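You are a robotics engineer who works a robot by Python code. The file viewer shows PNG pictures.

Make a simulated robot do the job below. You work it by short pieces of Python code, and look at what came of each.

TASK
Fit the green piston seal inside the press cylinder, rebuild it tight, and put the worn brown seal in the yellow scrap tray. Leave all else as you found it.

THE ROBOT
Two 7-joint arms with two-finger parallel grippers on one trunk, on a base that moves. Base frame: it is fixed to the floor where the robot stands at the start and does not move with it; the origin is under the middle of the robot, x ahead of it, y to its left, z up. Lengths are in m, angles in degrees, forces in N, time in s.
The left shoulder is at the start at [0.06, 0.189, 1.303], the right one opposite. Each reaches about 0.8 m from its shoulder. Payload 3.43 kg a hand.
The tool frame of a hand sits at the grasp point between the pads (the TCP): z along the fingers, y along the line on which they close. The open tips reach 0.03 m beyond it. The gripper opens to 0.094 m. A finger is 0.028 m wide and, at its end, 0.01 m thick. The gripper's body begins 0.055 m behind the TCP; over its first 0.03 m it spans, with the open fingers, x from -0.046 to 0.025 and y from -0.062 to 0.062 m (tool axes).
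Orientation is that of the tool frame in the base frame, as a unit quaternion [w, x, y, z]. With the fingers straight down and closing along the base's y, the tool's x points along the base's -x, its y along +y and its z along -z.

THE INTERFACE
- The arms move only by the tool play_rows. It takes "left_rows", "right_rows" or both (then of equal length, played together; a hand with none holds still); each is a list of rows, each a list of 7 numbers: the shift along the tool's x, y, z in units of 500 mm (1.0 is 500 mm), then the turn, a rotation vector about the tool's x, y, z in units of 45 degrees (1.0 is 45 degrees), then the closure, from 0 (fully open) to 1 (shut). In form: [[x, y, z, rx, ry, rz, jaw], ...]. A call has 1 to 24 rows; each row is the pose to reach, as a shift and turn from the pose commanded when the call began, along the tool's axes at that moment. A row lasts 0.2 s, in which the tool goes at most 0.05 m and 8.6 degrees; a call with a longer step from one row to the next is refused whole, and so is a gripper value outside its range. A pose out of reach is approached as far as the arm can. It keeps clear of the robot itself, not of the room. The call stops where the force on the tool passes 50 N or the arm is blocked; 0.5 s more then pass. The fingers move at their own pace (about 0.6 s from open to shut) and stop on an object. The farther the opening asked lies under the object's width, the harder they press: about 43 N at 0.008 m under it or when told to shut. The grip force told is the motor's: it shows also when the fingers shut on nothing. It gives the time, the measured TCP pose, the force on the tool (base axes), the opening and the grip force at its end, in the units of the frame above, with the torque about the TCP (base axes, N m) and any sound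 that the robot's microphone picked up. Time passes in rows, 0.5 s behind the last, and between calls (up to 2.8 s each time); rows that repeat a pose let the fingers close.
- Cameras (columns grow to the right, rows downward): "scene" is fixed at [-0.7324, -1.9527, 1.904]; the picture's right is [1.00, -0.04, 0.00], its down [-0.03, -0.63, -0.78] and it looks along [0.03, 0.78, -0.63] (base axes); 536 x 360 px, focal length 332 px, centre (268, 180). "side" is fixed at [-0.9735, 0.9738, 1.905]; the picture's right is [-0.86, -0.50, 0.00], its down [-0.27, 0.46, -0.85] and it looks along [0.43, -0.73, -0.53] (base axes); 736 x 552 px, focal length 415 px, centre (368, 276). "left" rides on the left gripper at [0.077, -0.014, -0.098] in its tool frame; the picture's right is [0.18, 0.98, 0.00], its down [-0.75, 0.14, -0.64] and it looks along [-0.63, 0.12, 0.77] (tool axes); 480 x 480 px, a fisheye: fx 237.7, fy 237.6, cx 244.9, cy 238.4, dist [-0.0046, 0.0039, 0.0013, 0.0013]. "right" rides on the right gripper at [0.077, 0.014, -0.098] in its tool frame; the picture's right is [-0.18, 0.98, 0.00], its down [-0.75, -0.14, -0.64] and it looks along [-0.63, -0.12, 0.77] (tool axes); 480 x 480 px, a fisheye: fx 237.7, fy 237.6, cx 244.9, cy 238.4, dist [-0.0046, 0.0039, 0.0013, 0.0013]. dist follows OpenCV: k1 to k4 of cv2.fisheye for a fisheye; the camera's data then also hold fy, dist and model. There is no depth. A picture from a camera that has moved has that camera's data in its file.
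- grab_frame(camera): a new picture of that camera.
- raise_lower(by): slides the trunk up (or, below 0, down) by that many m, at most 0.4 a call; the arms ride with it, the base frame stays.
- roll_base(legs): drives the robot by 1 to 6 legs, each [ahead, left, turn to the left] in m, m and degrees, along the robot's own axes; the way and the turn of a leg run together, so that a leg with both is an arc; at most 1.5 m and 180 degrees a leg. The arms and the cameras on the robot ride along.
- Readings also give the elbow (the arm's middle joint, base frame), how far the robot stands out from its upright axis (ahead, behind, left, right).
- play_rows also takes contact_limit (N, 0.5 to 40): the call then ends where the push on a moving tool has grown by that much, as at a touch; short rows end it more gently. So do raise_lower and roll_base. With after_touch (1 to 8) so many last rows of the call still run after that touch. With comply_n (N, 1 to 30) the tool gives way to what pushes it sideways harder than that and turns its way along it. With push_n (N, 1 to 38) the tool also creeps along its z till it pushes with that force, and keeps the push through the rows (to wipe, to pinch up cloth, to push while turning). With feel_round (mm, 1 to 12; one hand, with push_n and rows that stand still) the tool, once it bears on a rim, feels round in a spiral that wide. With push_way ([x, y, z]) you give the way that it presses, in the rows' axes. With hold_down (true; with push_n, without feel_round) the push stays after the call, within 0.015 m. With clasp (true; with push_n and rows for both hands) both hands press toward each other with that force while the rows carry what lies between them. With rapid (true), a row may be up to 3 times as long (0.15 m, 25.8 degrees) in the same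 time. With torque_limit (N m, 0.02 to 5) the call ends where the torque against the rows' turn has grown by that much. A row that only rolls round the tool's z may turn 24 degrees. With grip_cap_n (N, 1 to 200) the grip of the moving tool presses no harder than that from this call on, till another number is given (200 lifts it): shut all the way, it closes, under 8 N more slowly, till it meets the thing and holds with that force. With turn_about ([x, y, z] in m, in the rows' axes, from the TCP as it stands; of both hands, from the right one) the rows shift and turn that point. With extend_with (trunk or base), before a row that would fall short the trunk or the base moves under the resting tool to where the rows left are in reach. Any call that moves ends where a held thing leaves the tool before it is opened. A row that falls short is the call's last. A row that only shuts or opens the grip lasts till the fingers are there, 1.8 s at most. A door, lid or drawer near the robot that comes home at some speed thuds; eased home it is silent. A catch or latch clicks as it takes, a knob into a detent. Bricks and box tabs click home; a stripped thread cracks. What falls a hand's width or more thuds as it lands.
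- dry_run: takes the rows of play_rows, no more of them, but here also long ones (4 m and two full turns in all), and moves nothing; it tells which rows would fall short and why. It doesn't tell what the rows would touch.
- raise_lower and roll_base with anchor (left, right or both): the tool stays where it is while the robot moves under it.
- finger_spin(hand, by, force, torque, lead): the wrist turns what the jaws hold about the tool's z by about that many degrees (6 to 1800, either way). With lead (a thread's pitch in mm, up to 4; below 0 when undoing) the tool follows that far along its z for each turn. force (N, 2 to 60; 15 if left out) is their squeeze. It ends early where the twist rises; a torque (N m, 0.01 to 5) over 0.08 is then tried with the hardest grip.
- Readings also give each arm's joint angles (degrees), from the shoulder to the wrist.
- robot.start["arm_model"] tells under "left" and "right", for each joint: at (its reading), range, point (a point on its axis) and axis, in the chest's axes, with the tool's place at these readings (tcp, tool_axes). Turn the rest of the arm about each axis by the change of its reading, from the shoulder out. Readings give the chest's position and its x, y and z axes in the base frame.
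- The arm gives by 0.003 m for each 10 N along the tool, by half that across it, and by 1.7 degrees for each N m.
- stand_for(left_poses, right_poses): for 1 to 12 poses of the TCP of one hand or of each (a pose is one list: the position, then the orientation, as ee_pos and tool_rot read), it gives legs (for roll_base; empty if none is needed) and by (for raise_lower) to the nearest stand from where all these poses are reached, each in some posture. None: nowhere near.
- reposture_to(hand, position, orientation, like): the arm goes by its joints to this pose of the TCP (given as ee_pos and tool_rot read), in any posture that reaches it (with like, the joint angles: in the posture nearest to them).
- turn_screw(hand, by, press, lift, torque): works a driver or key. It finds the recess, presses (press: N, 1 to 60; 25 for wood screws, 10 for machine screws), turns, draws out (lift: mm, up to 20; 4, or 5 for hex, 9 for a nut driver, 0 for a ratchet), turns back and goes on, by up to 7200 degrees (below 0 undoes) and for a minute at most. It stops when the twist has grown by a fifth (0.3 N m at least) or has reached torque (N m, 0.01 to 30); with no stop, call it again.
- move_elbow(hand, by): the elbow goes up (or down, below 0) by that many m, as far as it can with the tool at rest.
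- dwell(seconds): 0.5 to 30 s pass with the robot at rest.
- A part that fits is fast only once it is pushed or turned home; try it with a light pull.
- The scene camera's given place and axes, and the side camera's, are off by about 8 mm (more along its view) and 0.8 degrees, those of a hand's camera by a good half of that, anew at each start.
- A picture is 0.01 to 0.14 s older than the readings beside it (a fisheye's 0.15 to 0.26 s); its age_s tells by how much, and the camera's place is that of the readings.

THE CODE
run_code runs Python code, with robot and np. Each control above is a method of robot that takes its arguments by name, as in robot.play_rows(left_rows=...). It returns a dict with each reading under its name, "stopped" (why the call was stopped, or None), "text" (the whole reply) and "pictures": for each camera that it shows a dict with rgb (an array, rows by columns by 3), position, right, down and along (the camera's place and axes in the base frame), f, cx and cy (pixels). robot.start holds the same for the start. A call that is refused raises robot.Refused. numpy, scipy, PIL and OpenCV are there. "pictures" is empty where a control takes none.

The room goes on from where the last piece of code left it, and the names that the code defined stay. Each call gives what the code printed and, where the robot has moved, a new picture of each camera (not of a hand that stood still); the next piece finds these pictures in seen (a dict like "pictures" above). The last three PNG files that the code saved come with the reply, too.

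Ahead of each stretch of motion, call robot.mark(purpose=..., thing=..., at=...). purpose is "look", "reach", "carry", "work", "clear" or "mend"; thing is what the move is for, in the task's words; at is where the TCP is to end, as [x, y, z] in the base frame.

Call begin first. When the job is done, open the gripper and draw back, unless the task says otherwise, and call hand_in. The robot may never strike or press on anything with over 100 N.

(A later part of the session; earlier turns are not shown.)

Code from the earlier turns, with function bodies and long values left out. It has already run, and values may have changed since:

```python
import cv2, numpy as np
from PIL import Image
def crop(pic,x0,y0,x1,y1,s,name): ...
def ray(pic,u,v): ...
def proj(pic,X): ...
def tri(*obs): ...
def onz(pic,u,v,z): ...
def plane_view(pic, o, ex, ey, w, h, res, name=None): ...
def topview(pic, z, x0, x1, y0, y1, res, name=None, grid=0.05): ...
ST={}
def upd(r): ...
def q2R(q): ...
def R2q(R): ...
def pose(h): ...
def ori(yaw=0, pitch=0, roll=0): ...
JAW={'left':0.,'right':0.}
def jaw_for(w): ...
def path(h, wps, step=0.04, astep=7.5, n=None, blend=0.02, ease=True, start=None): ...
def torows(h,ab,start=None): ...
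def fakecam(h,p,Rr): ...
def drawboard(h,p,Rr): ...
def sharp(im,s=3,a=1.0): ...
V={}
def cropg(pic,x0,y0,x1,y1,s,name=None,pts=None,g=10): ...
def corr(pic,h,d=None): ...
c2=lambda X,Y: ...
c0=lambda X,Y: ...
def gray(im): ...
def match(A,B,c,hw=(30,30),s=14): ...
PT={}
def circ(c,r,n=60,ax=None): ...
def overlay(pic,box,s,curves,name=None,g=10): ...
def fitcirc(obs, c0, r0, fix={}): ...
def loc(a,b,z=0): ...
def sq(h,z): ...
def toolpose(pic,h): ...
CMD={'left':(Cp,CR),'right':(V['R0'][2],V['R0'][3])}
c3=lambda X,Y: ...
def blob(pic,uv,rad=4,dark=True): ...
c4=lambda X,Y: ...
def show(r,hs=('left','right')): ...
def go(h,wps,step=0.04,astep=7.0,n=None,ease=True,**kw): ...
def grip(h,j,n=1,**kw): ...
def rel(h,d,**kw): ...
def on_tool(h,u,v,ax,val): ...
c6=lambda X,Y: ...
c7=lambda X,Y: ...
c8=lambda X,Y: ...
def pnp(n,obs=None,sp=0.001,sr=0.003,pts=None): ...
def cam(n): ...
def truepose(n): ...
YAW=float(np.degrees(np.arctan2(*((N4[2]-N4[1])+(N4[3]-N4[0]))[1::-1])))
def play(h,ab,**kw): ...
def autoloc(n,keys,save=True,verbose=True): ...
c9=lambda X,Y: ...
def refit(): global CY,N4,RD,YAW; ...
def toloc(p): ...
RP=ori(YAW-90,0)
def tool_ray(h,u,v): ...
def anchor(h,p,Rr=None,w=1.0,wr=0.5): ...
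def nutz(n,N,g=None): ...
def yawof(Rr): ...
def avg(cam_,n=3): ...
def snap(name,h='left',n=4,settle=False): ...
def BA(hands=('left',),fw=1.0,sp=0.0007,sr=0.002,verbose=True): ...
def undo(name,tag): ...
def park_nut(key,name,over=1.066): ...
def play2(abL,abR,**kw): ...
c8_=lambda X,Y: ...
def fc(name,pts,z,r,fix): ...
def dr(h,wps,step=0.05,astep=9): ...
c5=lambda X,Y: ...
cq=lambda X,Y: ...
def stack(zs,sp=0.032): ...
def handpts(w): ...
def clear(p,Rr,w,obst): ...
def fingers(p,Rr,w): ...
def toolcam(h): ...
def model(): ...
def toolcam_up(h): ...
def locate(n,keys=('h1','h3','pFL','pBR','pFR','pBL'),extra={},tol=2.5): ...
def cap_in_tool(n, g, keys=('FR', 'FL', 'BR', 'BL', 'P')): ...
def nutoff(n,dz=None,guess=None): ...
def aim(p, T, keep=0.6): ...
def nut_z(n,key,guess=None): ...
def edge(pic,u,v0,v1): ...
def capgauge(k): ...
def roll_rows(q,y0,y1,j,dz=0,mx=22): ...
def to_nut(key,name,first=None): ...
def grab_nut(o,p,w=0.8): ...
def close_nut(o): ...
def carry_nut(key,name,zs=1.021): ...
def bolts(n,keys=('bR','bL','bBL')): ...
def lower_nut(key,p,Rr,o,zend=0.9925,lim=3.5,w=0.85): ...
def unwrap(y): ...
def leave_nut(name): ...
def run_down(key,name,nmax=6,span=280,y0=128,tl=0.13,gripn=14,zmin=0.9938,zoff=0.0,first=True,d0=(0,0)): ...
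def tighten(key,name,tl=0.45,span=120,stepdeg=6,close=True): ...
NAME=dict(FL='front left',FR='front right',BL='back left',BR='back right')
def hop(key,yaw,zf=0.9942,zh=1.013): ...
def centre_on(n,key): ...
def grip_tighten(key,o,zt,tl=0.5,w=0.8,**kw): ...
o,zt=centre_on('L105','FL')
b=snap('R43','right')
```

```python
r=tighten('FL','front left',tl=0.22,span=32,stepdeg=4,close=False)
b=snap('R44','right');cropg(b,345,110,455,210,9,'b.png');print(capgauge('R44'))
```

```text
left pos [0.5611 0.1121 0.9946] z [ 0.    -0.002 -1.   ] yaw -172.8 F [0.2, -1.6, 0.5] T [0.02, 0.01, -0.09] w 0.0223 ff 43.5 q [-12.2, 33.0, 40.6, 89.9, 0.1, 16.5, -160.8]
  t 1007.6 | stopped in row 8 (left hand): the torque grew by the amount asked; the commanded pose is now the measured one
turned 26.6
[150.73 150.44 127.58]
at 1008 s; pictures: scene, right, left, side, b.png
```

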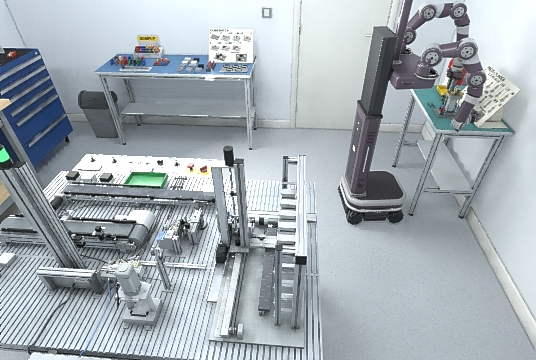

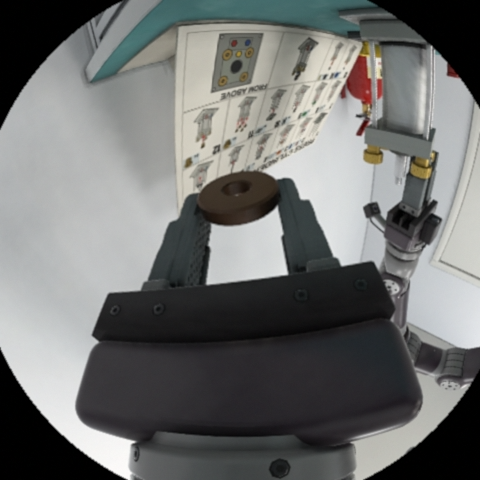

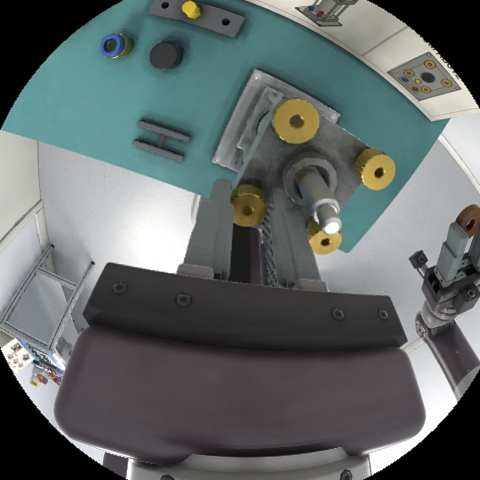

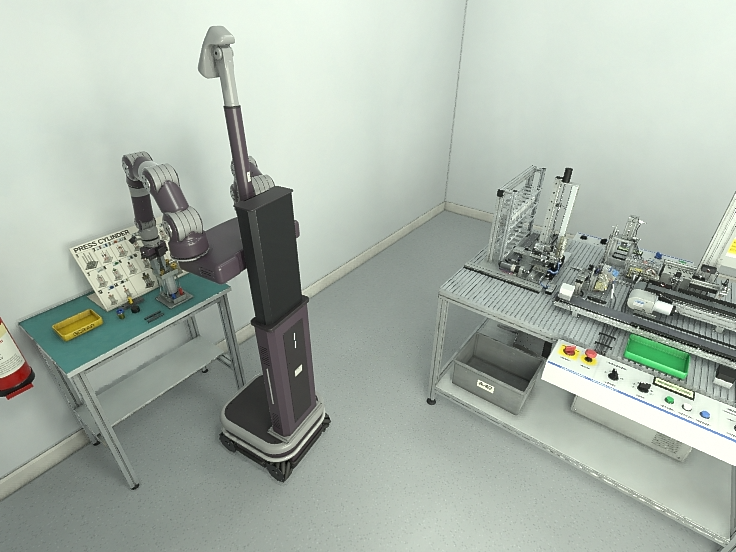

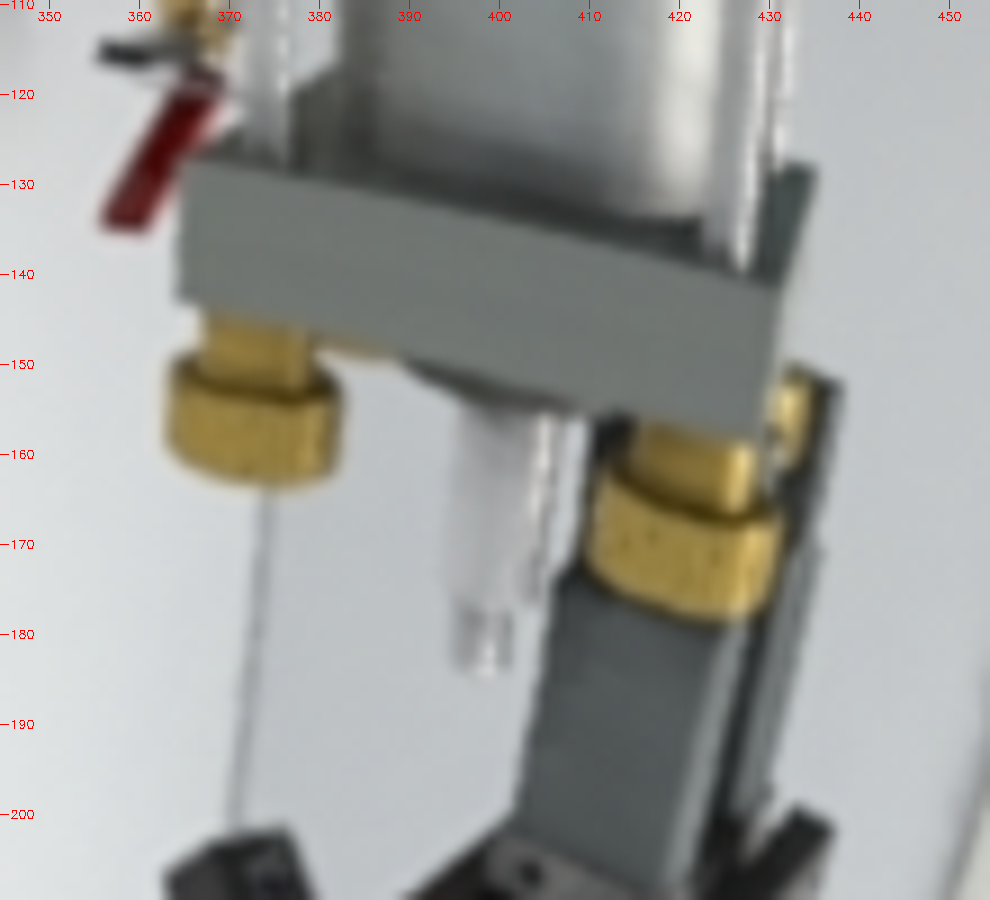

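```python
def hop_high(key,yaw,zf=0.9938,zh=1.046):
    T=PT['t'+key];q,R0=CMD['left'];y0=unwrap(yawof(R0));jo=jaw_for(0.032)
    robot.mark(purpose='reach',thing=NAME[key]+' nut of the press cylinder',at=[T[0],T[1],0.9935])
    r=play('left',[(q,R0,jaw_for(0.030))])
    mid=lambda f,z:np.r_[q[:2]+f*(T[:2]-q[:2]),z]
    yy=lambda f:ori(y0+f*(yaw-y0))
    wp=[(mid(0,1.025),yy(0.2),jaw_for(0.030)),(mid(0.08,zh-0.002),yy(0.4),jo),(mid(0.5,zh+0.002),yy(0.62),jo),(mid(0.92,zh-0.002),yy(0.84),jo),(mid(1,1.02),yy(0.97),jo),(mid(1,zf),yy(1),jo)]
    r=play('left',path('left',wp,step=0.02,astep=7.8,start=CMD['left']));show(r,('left',));return r
r=hop_high('BR',-52)
o,zt=centre_on('L106','BR')
if np.hypot(o[0],o[1])<0.003:
    r=grip_tighten('BR',o,zt,span=108,stepdeg=6)
b=snap('R45','right');cropg(b,345,110,455,210,9,'b.png');print(capgauge('R45'))
```

```text
left pos [0.6147 0.0454 0.9919] z [-0.002  0.001 -1.   ] yaw -51.8 F [-0.1, 0.6, -0.8] T [0.01, 0.01, 0.02] w 0.032 ff 0.1 q [-19.6, 43.6, 32.8, 75.9, -0.2, 27.6, -32.3]
  t 1012.3 | 
L106 hole px [245.4 207.5] tool mm [ 0.7  -1.34 22.7 ]
left pos [0.6136 0.0457 0.9946] z [-0.004  0.002 -1.   ] yaw -51.4 F [-0.1, -2.0, -1.2] T [-0.03, 0.1, 0.02] w 0.0228 ff 43.0 q [-19.6, 43.3, 32.9, 76.2, -0.2, 27.6, -31.7]
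  t 1013.4 | 
left pos [0.6133 0.0461 0.9935] z [ 0.002  0.002 -1.   ] yaw -159.4 F [2.4, -0.7, 0.7] T [0.03, -0.02, 0.12] w 0.0226 ff 42.9 q [-19.6, 43.3, 32.8, 76.4, -0.5, 27.4, -139.4]
  t 1019.7 | 
turned 107.9
[149.22 150.11 127.64]
at 1020 s; pictures: scene, left, side, b.png
```

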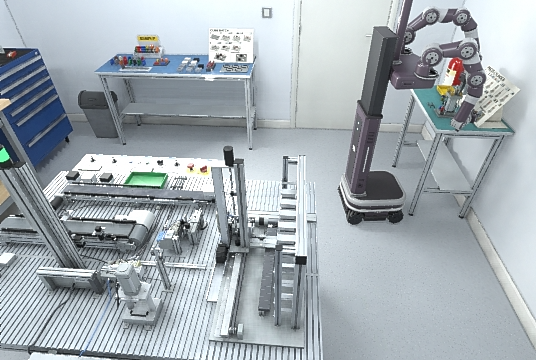

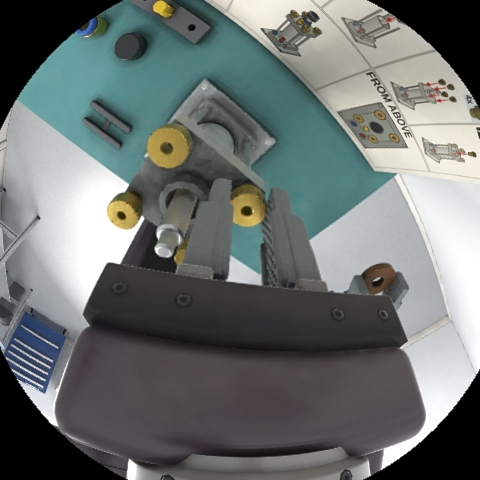

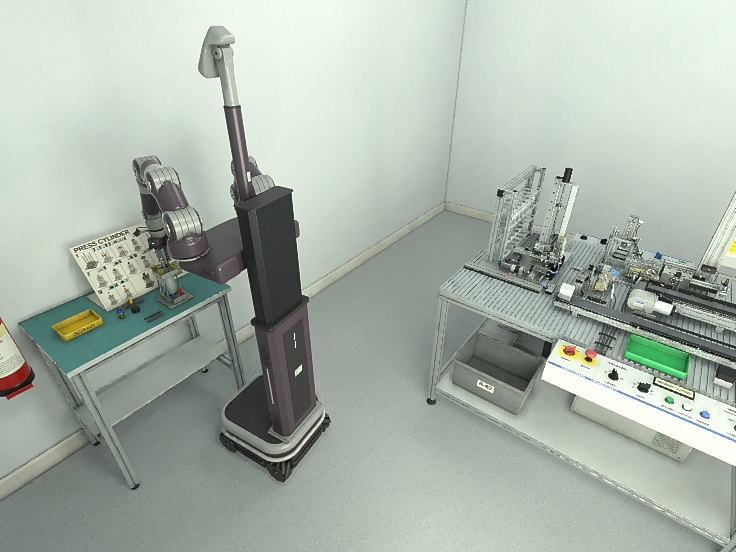

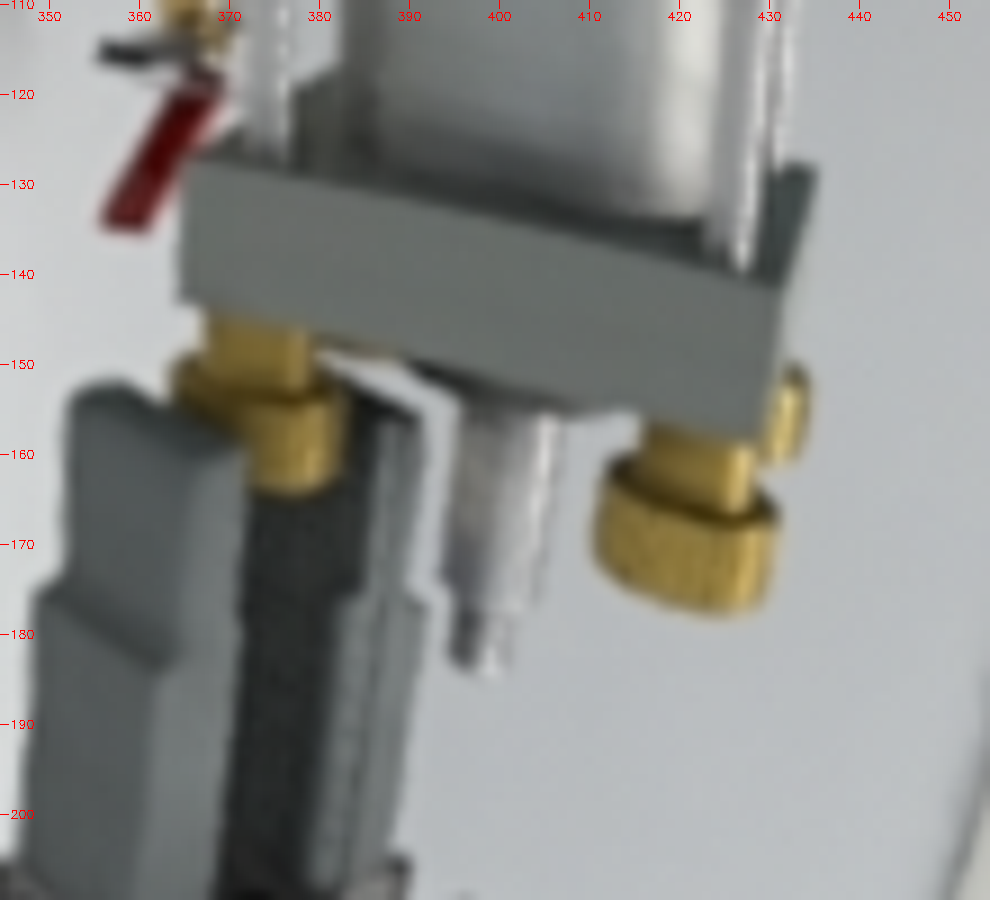

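```python
def regrip(y1):
    q,R0=CMD['left'];y=unwrap(yawof(R0));jo=jaw_for(0.030)
    r=play('left',[(q,R0,jo)]+roll_rows(q,y,y1,jo)+[(q,ori(y1),1.0)],grip_cap_n=50);show(r,('left',));return r
regrip(-40)
r=tighten('BR','back right',tl=0.5,span=108,stepdeg=6,close=False)
b=snap('R46','right');cropg(b,345,110,455,210,9,'b.png');print(capgauge('R46'))
```

```text
left pos [0.613  0.0467 0.9938] z [-0.002  0.007 -1.   ] yaw -39.9 F [-2.4, -2.5, -0.5] T [0.0, 0.08, -0.07] w 0.0226 ff 43.7 q [-19.6, 43.2, 32.9, 76.3, -0.5, 27.7, -19.9]
  t 1022.7 | 
left pos [0.6132 0.0467 0.9939] z [-0.001  0.003 -1.   ] yaw -49.5 F [-1.0, -0.2, -0.3] T [0.03, -0.09, -0.1] w 0.0226 ff 43.3 q [-19.6, 43.1, 33.0, 76.4, -0.3, 27.4, -29.8]
  t 1023.7 | stopped in row 3 (left hand): the torque grew by the amount asked; the commanded pose is now the measured one
turned 9.7
[150.69 148.99 127.57]
at 1024 s; pictures: scene, left, side, b.png
```

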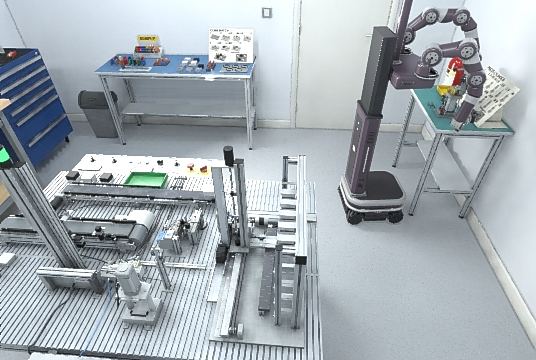

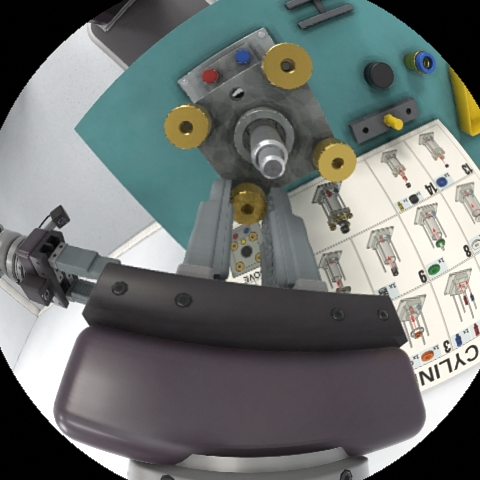

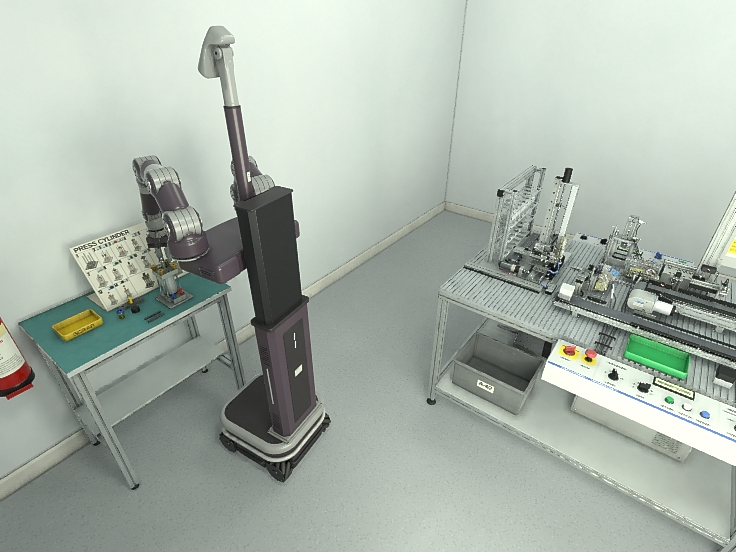

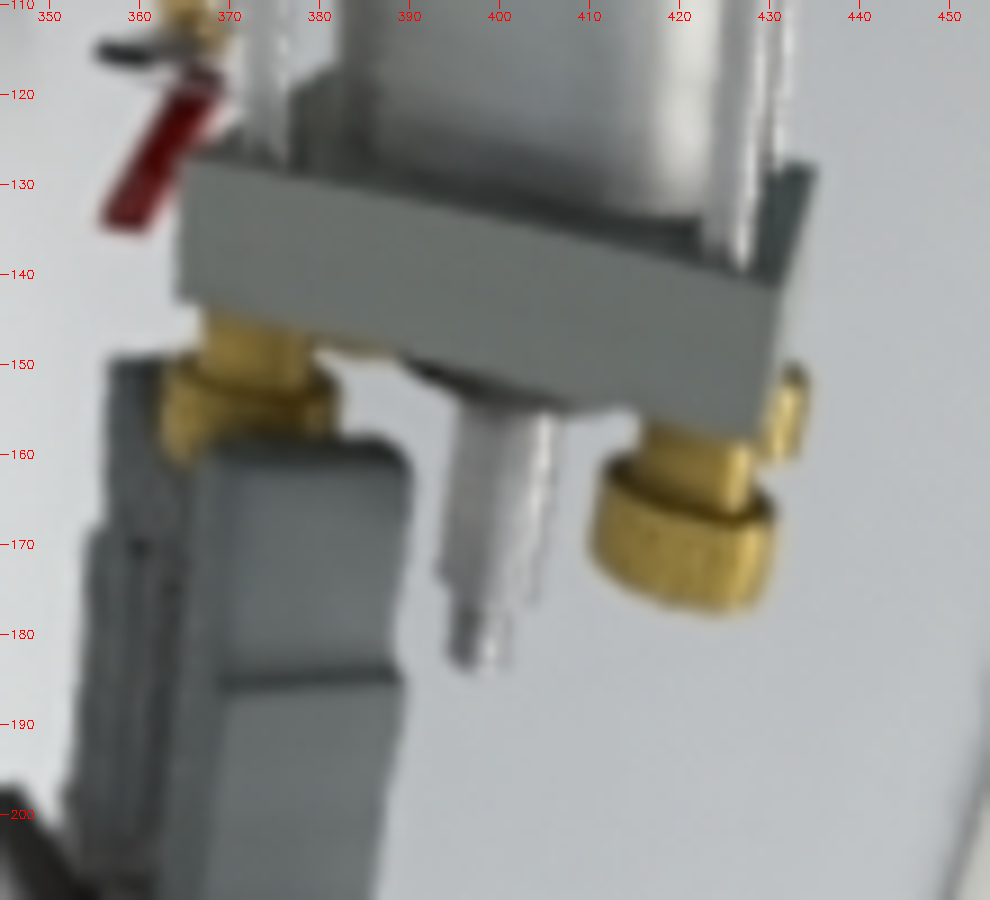

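```python
r=hop('BL',-7,zf=0.9938)
o,zt=centre_on('L107','BL')
if np.hypot(o[0],o[1])<0.003:
    r=grip_tighten('BL',o,zt,span=60,stepdeg=6)
```

```text
left pos [0.6209 0.1046 0.9917] z [ 0.  0. -1.] yaw -6.8 F [0.5, 0.3, -0.8] T [0.04, 0.01, -0.03] w 0.0334 ff 0.0 q [-11.7, 41.7, 34.2, 78.2, 0.0, 25.8, 4.8]
  t 1026.6 | 
L107 hole px [248.7 209. ] tool mm [ 0.06  0.77 22.7 ]
left pos [0.6197 0.1055 0.9955] z [ 0.  0. -1.] yaw -6.8 F [0.5, 1.1, -0.1] T [-0.07, 0.08, -0.08] w 0.0224 ff 43.1 q [-11.6, 41.4, 34.1, 78.4, -0.1, 26.0, 4.7]
  t 1028.0 | 
left pos [0.6198 0.1055 0.9955] z [ 0.004 -0.001 -1.   ] yaw -17.9 F [-0.4, 0.3, -0.7] T [-0.04, 0.07, -0.01] w 0.0224 ff 43.0 q [-11.5, 41.2, 34.2, 78.6, 0.1, 25.6, -6.7]
  t 1029.2 | stopped in row 3 (left hand): the torque grew by the amount asked; the commanded pose is now the measured one
turned 11.2
at 1029 s; pictures: scene, left, side
```

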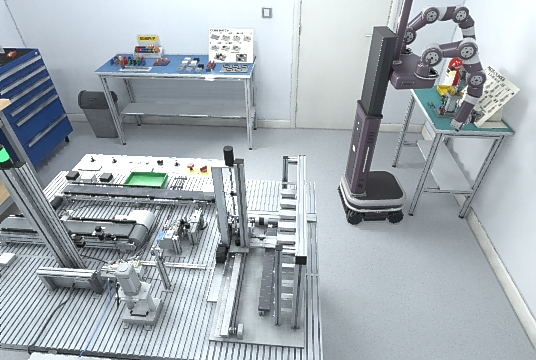

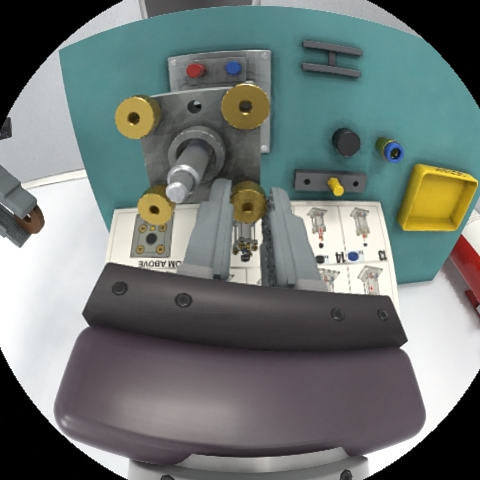

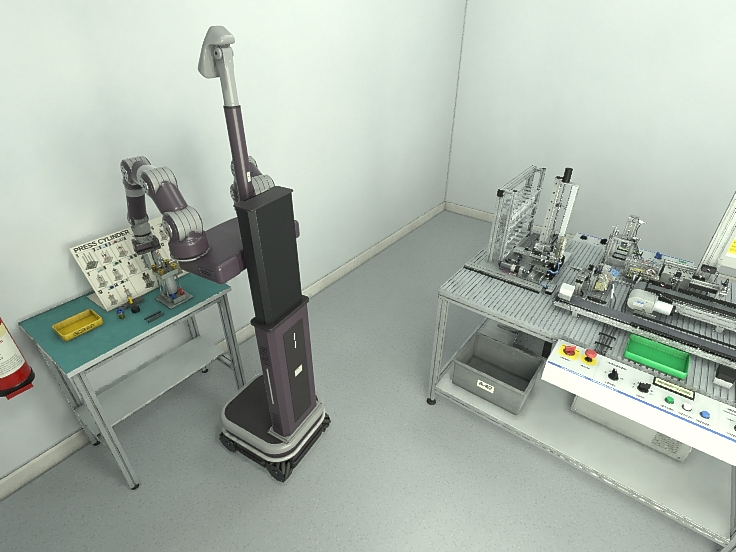

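```python
r=hop('FL',-97,zf=0.9945)
o,zt=centre_on('L108','FL')
if np.hypot(o[0],o[1])<0.003:
    r=grip_tighten('FL',o,zt,span=48,stepdeg=6)
b=snap('R47','right');cropg(b,345,110,455,210,9,'b.png');print(capgauge('R47'))
```

```text
left pos [0.5607 0.1137 0.9945] z [ 0.001 -0.004 -1.   ] yaw -96.6 F [-0.2, -0.8, -0.6] T [-0.03, -0.03, -0.05] w 0.0333 ff 0.1 q [-12.2, 32.5, 41.0, 90.1, 0.6, 16.2, -85.1]
  t 1033.2 | 
L108 hole px [246.5 207.2] tool mm [-0.36 -0.48 25.  ]
left pos [0.5603 0.1117 0.9932] z [-0.001 -0.001 -1.   ] yaw -96.8 F [-1.8, -0.9, -0.2] T [0.0, 0.03, 0.06] w 0.0227 ff 42.7 q [-12.2, 32.7, 40.9, 89.8, 0.5, 16.6, -85.0]
  t 1034.5 | 
left pos [0.5601 0.1123 0.9939] z [ 0.002  0.001 -1.   ] yaw -143.7 F [-2.5, 2.3, -0.5] T [0.01, 0.09, 0.45] w 0.0224 ff 43.2 q [-12.3, 32.7, 40.9, 89.9, -0.2, 16.3, -131.5]
  t 1037.3 | 
turned 46.9
[150.65 151.41 127.69]
at 1037 s; pictures: scene, right, left, side, b.png
```

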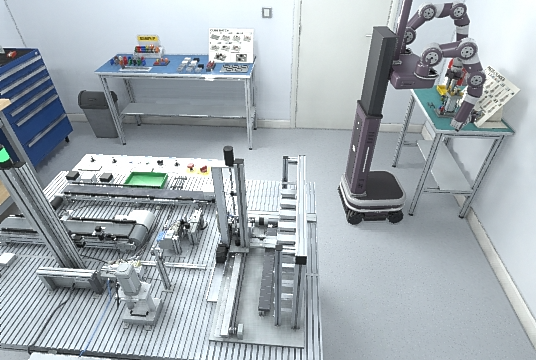

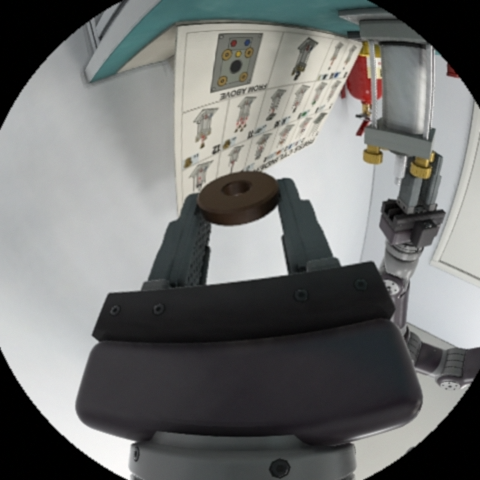

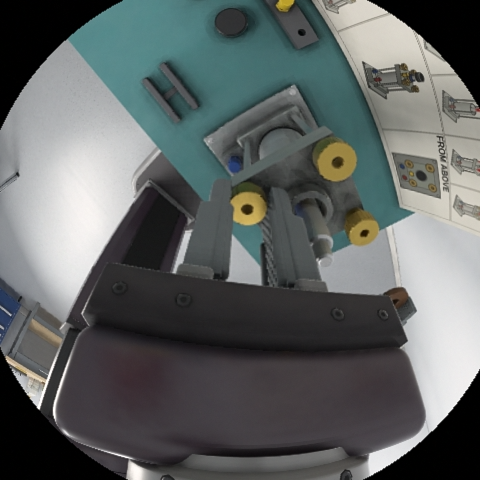

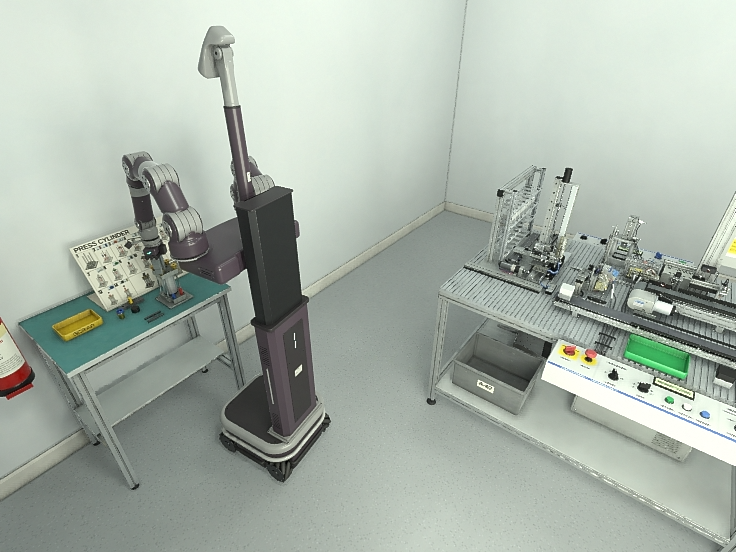

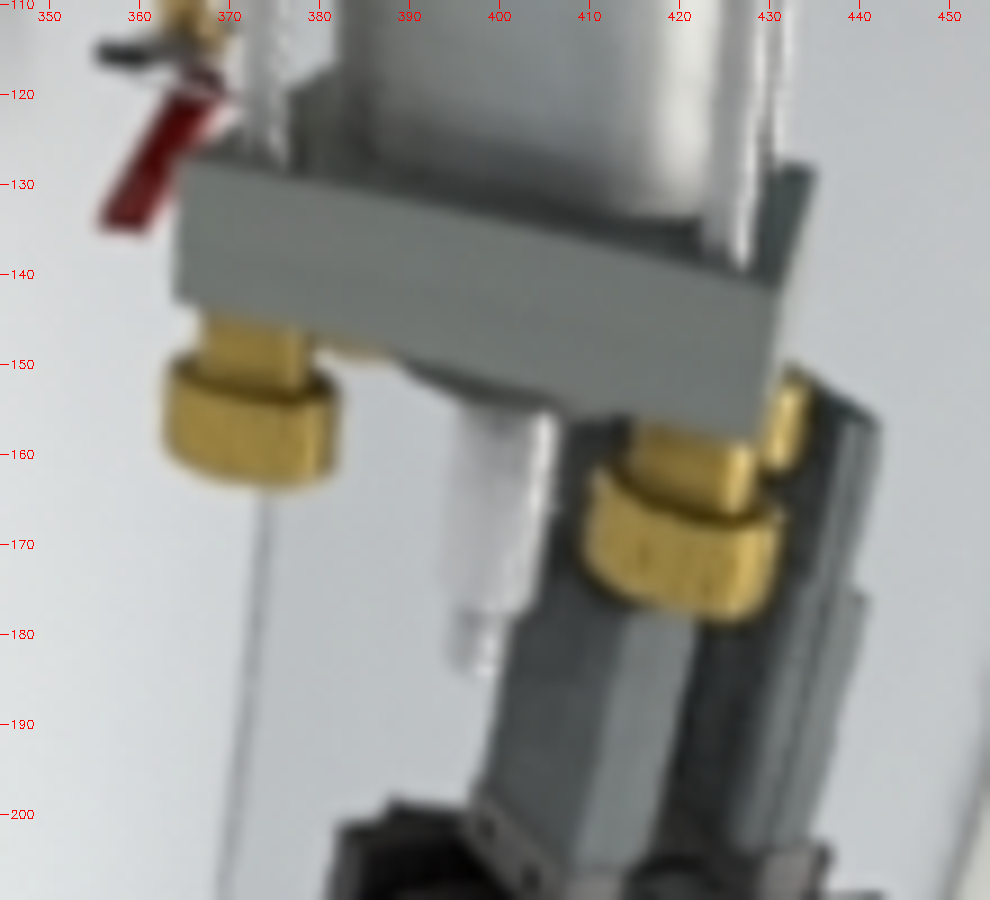

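```python
leave_nut('front left')
q,R0=CMD['left'];y0=unwrap(yawof(R0));H=PT['h2'];yp=YAW-90
robot.mark(purpose='reach',thing='yellow plug',at=[H[0],H[1],0.858])
j=jaw_for(0.026);yy=lambda f:ori(y0+f*(yp-y0))
wp=[(q+[0,0,0.03],yy(0.1),jaw_for(0.030)),(q+[0.004,0.012,0.045],yy(0.25),jaw_for(0.030)),([0.62,0.175,1.03],yy(0.6),j),([0.685,0.208,0.97],yy(0.9),j),([H[0],H[1],0.92],RP,j),([H[0],H[1],0.880],RP,j)]
ab=path('left',wp,step=0.038,astep=7.6,start=CMD['left'])
print(len(ab),robot.dry_run(left_rows=torows('left',ab,CMD['left']))['text'])
r=play('left',ab);show(r,('left',))
a=snap('L109',settle=True)
p,Rr=locate('L109',keys=('h1','h3'),extra={})
Image.fromarray(np.hstack([cropg(x,190,130,310,280,4) for x in(V['L20'][1],a,V['L21'][1])])).save('a.png')
print(V['L20'][2],V['L21'][2])
```

```text
10 every row is in reach
left pos [0.6956 0.2151 0.8791] z [ 0.001 -0.001 -1.   ] yaw -96.8 F [-1.1, -0.2, 0.2] T [-0.02, 0.0, 0.03] w 0.026 ff 0.1 q [2.9, 74.8, 22.6, 48.8, 0.1, 33.5, -99.9]
  t 1040.4 | 
L109 true [0.6973 0.2142 0.8787] loc [ 92.2 147.9] minus CMD mm [ 2.2  2.4 -1.3] rot [ 0.2  -0.18  0.32] res 0.27 ['h1', 'h3']
[0.6944 0.2121 0.8789] [0.6924 0.2128 0.858 ]
at 1041 s; pictures: scene, left, side, a.png
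```

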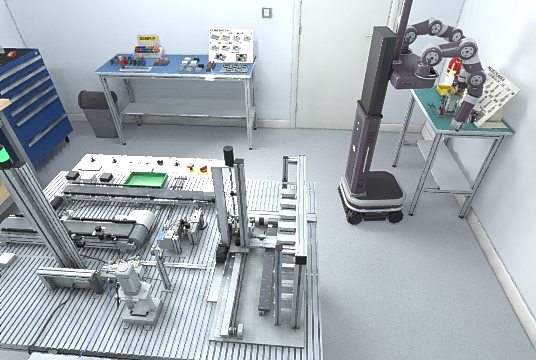

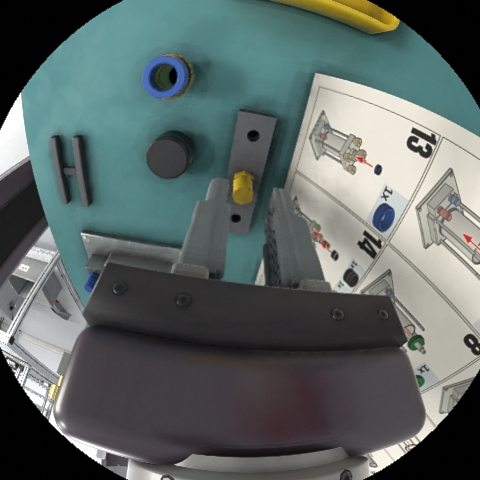

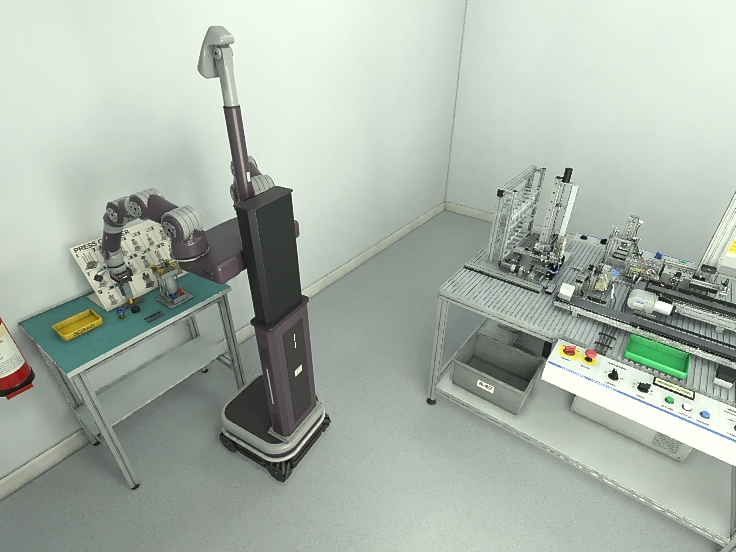

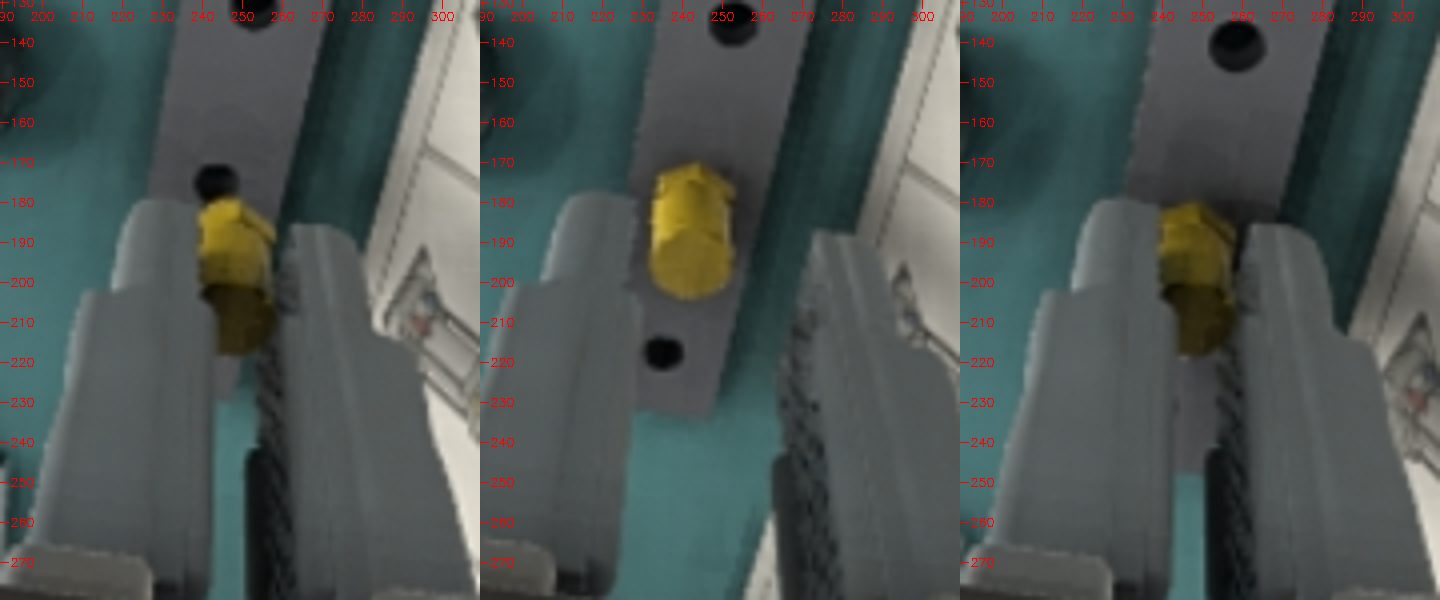

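```python
o=on_tool('left',242.3,195.4,2,p[2]-0.8352);print(o*1000, p+Rr.apply(o))
p0,R0=CMD['left'];d=R0.apply([o[0],o[1],0])*0.85
r=go('left',[(np.r_[p0[:2]+d[:2],p0[2]+(0.8575-p[2])],R0)],n=3,ease=False)
a=snap('L110',settle=True)
p,Rr=locate('L110',keys=('h1','h3'),extra={})
cropg(a,210,160,290,240,10,'a.png');
print(p-PT['h2'])
```

```text
[-2.93939593 -2.80560759 43.49297211] [0.6943588  0.2117949  0.83518125]
left pos [0.6917 0.211  0.8585] z [ 0.003 -0.003 -1.   ] yaw -96.8 F [0.7, 0.5, 0.2] T [0.0, 0.01, 0.03] w 0.026 ff 0.1 q [2.5, 78.3, 22.2, 46.7, 0.1, 32.4, -99.4]
  t 1041.9 | 
L110 true [0.6936 0.2103 0.8563] loc [ 89.  143.6] minus CMD mm [ 1.2  0.7 -2.5] rot [ 0.05 -0.06  0.31] res 0.12 ['h1', 'h3']
[-0.00149046 -0.00149961  0.04669533]
at 1042 s; pictures: scene, left, side, a.png
```

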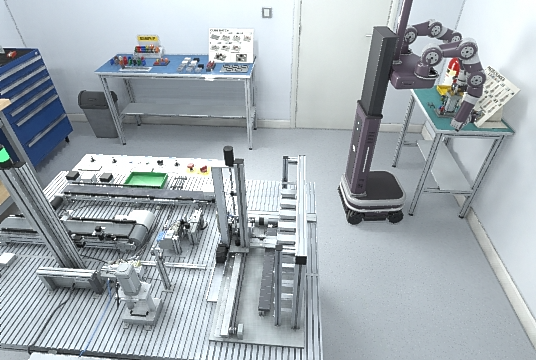

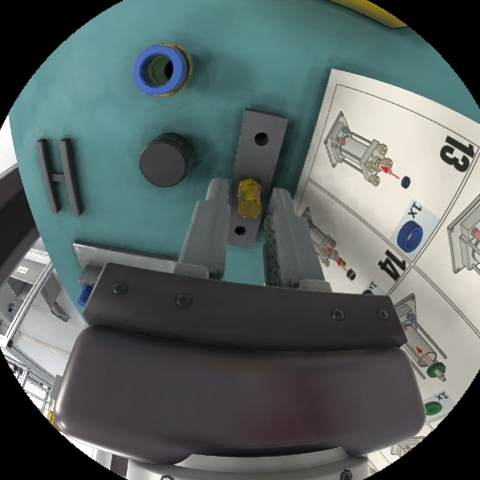

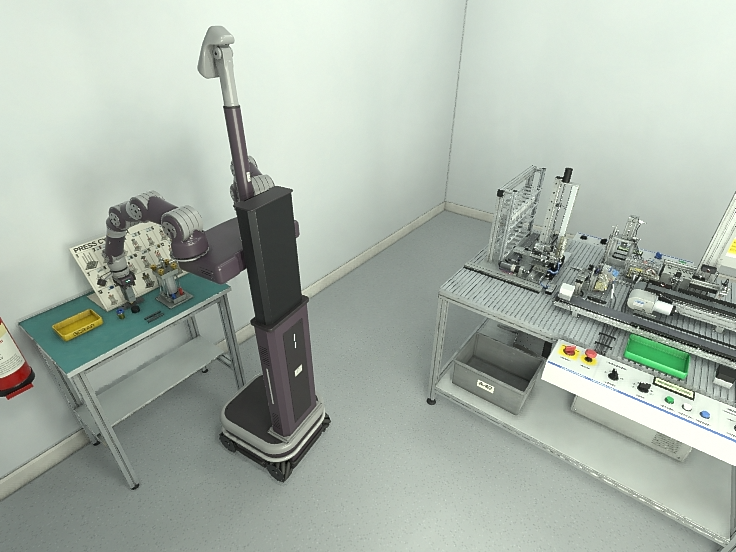

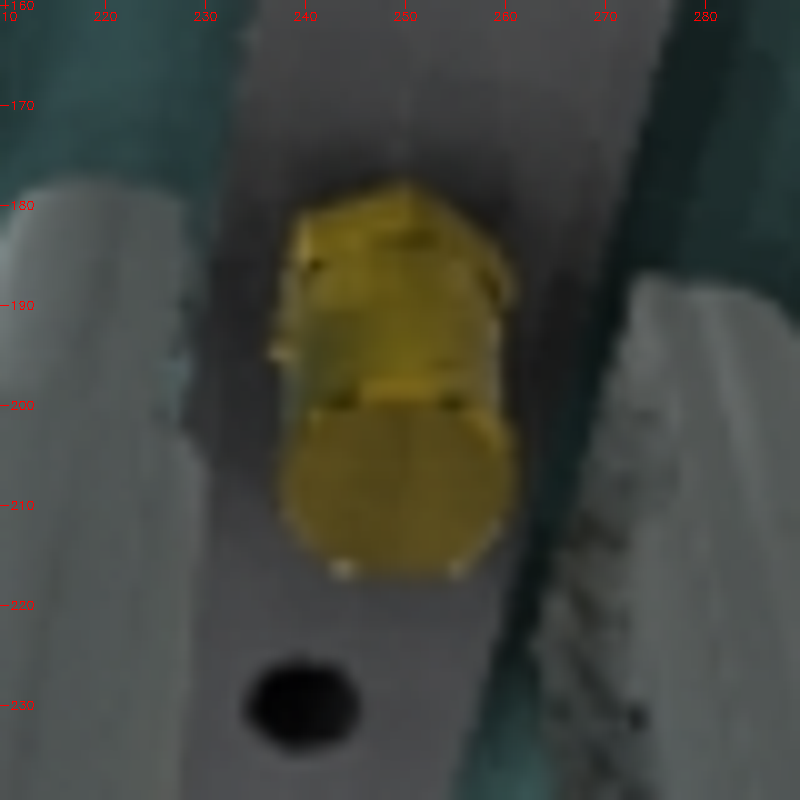

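```python
o=on_tool('left',249.2,207.7,2,p[2]-0.8352);print(o*1000)
p0,R0=CMD['left'];q=p0+R0.apply([o[0],o[1],0])*0.75+[0,0,0.0007]
r=play('left',[(q,R0,JAW['left']),(q,R0,1.0)],grip_cap_n=35);show(r,('left',))
a=snap('L111');p,Rr=locate('L111',keys=('h1','h3'))
DZP=p[2]-0.8352;print('plug top below TCP',DZP)
Hh=PT['ph']
robot.mark(purpose='carry',thing='yellow plug',at=[Hh[0],Hh[1],0.995])
if 0.011<ST['left_gripper_width']<0.014:
    r=rel('left',[0,0,0.018],n=3,ease=False,contact_limit=25)
    if not r['stopped']:
        q=CMD['left'][0]
        wp=[(q+[-0.004,-0.001,0.05],RP),([0.655,0.195,1.0],RP),([0.59,0.155,1.052],RP),([0.558,0.11,1.055],RP),([Hh[0]-0.001,Hh[1]+0.002,1.042],RP),([Hh[0]-0.0005,Hh[1],1.0155],RP)]
        r=go('left',wp,step=0.036)
        a=snap('L112',settle=True)
        c=cam('L112')
        for k in('ph','h1','h3','bR','bL','nFL','nBR','nFR','nBL'): print(k,np.round(proj(c,PT[k]),1))
cropg(a,130,60,370,300,4,'a.png');
```

```text
[ 1.97842613  0.68080244 21.11847198]
left pos [0.6923 0.2103 0.8588] z [-0.001 -0.001 -1.   ] yaw -96.7 F [0.3, -1.6, 0.6] T [-0.05, 0.01, 0.01] w 0.0128 ff 31.2 q [2.6, 78.7, 21.7, 46.2, 0.2, 33.2, -99.6]
  t 1043.5 | 
L111 true [0.6941 0.211  0.8579] loc [ 89.3 144.3] minus CMD mm [ 0.9 -0.  -1.6] rot [-0.07  0.09  0.13] res 10.93 ['h1', 'h3']
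plug top below TCP 0.022699069955330997
left pos [0.6926 0.2108 0.876 ] z [-0.003  0.    -1.   ] yaw -96.7 F [0.4, -0.4, -0.6] T [0.03, -0.02, -0.01] w 0.0128 ff 32.1 q [2.5, 74.6, 22.9, 49.2, 0.0, 33.2, -99.4]
  t 1044.6 | 
left pos [0.5591 0.0816 1.016 ] z [ 0.006 -0.    -1.   ] yaw -96.6 F [0.3, 0.4, -0.2] T [-0.01, -0.01, -0.01] w 0.0128 ff 32.2 q [-17.1, 29.4, 40.1, 90.7, 0.2, 19.3, -79.8]
  t 1047.3 | 
ph [244.2 176.8]
h1 [354.2  78.6]
h3 [368.1  30. ]
bR [208.8 162. ]
bL [219.2  88.7]
nFL [251.7 148.3]
nBR [309.6 236.3]
nFR [235.4 224.4]
nBL [338.1 168.8]
at 1048 s; pictures: scene, right, left, side, a.png
```

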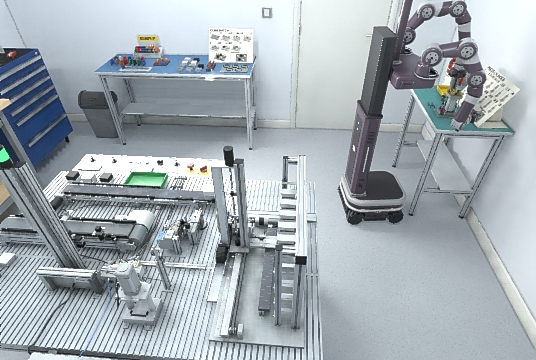

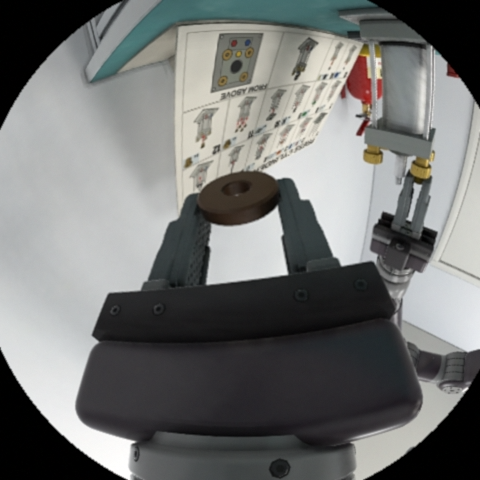

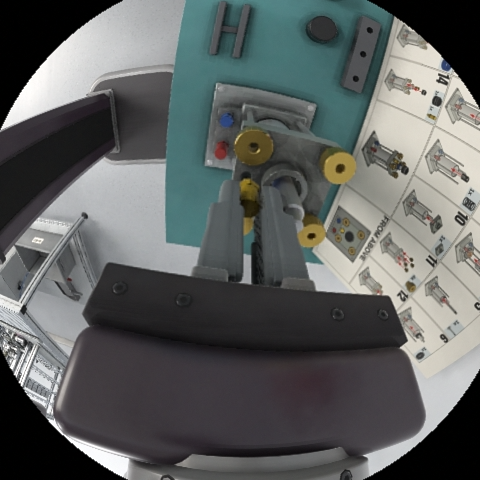

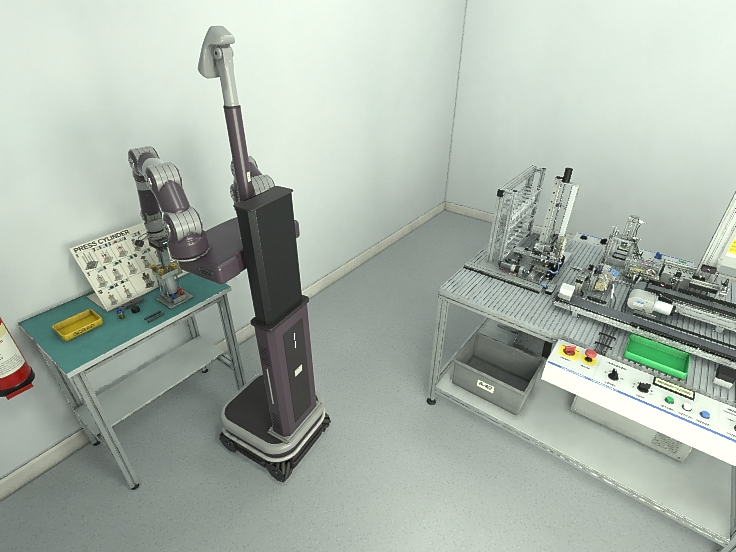

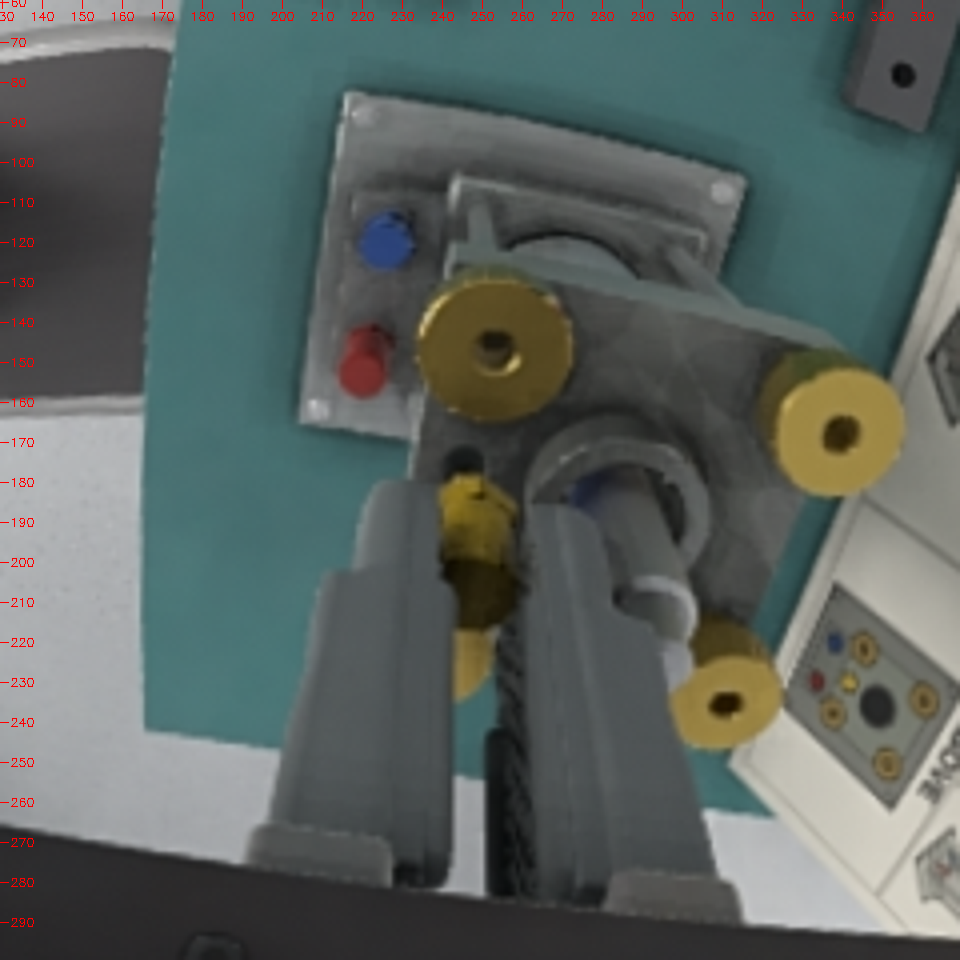

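```python
a=V['L112'][1]
ex={'nFL':(253.3,146.3),'nBL':blob(a,(339.5,168),7),'nBR':blob(a,(311,235.5),6)};ex.update(bolts('L112'))
p,Rr=locate('L112',keys=('h1','h3'),extra=ex)
c=cam('L112');c['rgb']=a['rgb']
tp=lambda x,y,z:p+Rr.apply([x,y,z])
ims=[]
im=overlay(c,(225,160,275,225),12,[circ(PT['ph'],0.0042,40),circ(tp(0.001,0,0.0222),0.0069,40),circ(tp(0.001,0,0.0477),0.008,40)]);ims.append(im)
ims.append(cropg(V['L19'][1],225,160,275,225,12))
Image.fromarray(np.hstack(ims)).save('a.png')
print(V['L19'][2],truepose('L19')[0],truepose('L18')[0])
```

```text
L112 true [0.5598 0.0813 1.0152] loc [-27.7  -1.1] minus CMD mm [ 1.6 -1.1 -0.3] rot [-0.03 -0.16  0.45] res 0.83 ['nFL', 'nBL', 'nBR', 'bR', 'bBL', 'h1', 'h3']
[0.5573 0.0819 1.011 ] [0.55813537 0.08288067 1.01090358] [0.55853048 0.08227682 0.9953126 ]
at 1048 s; pictures: a.png
```

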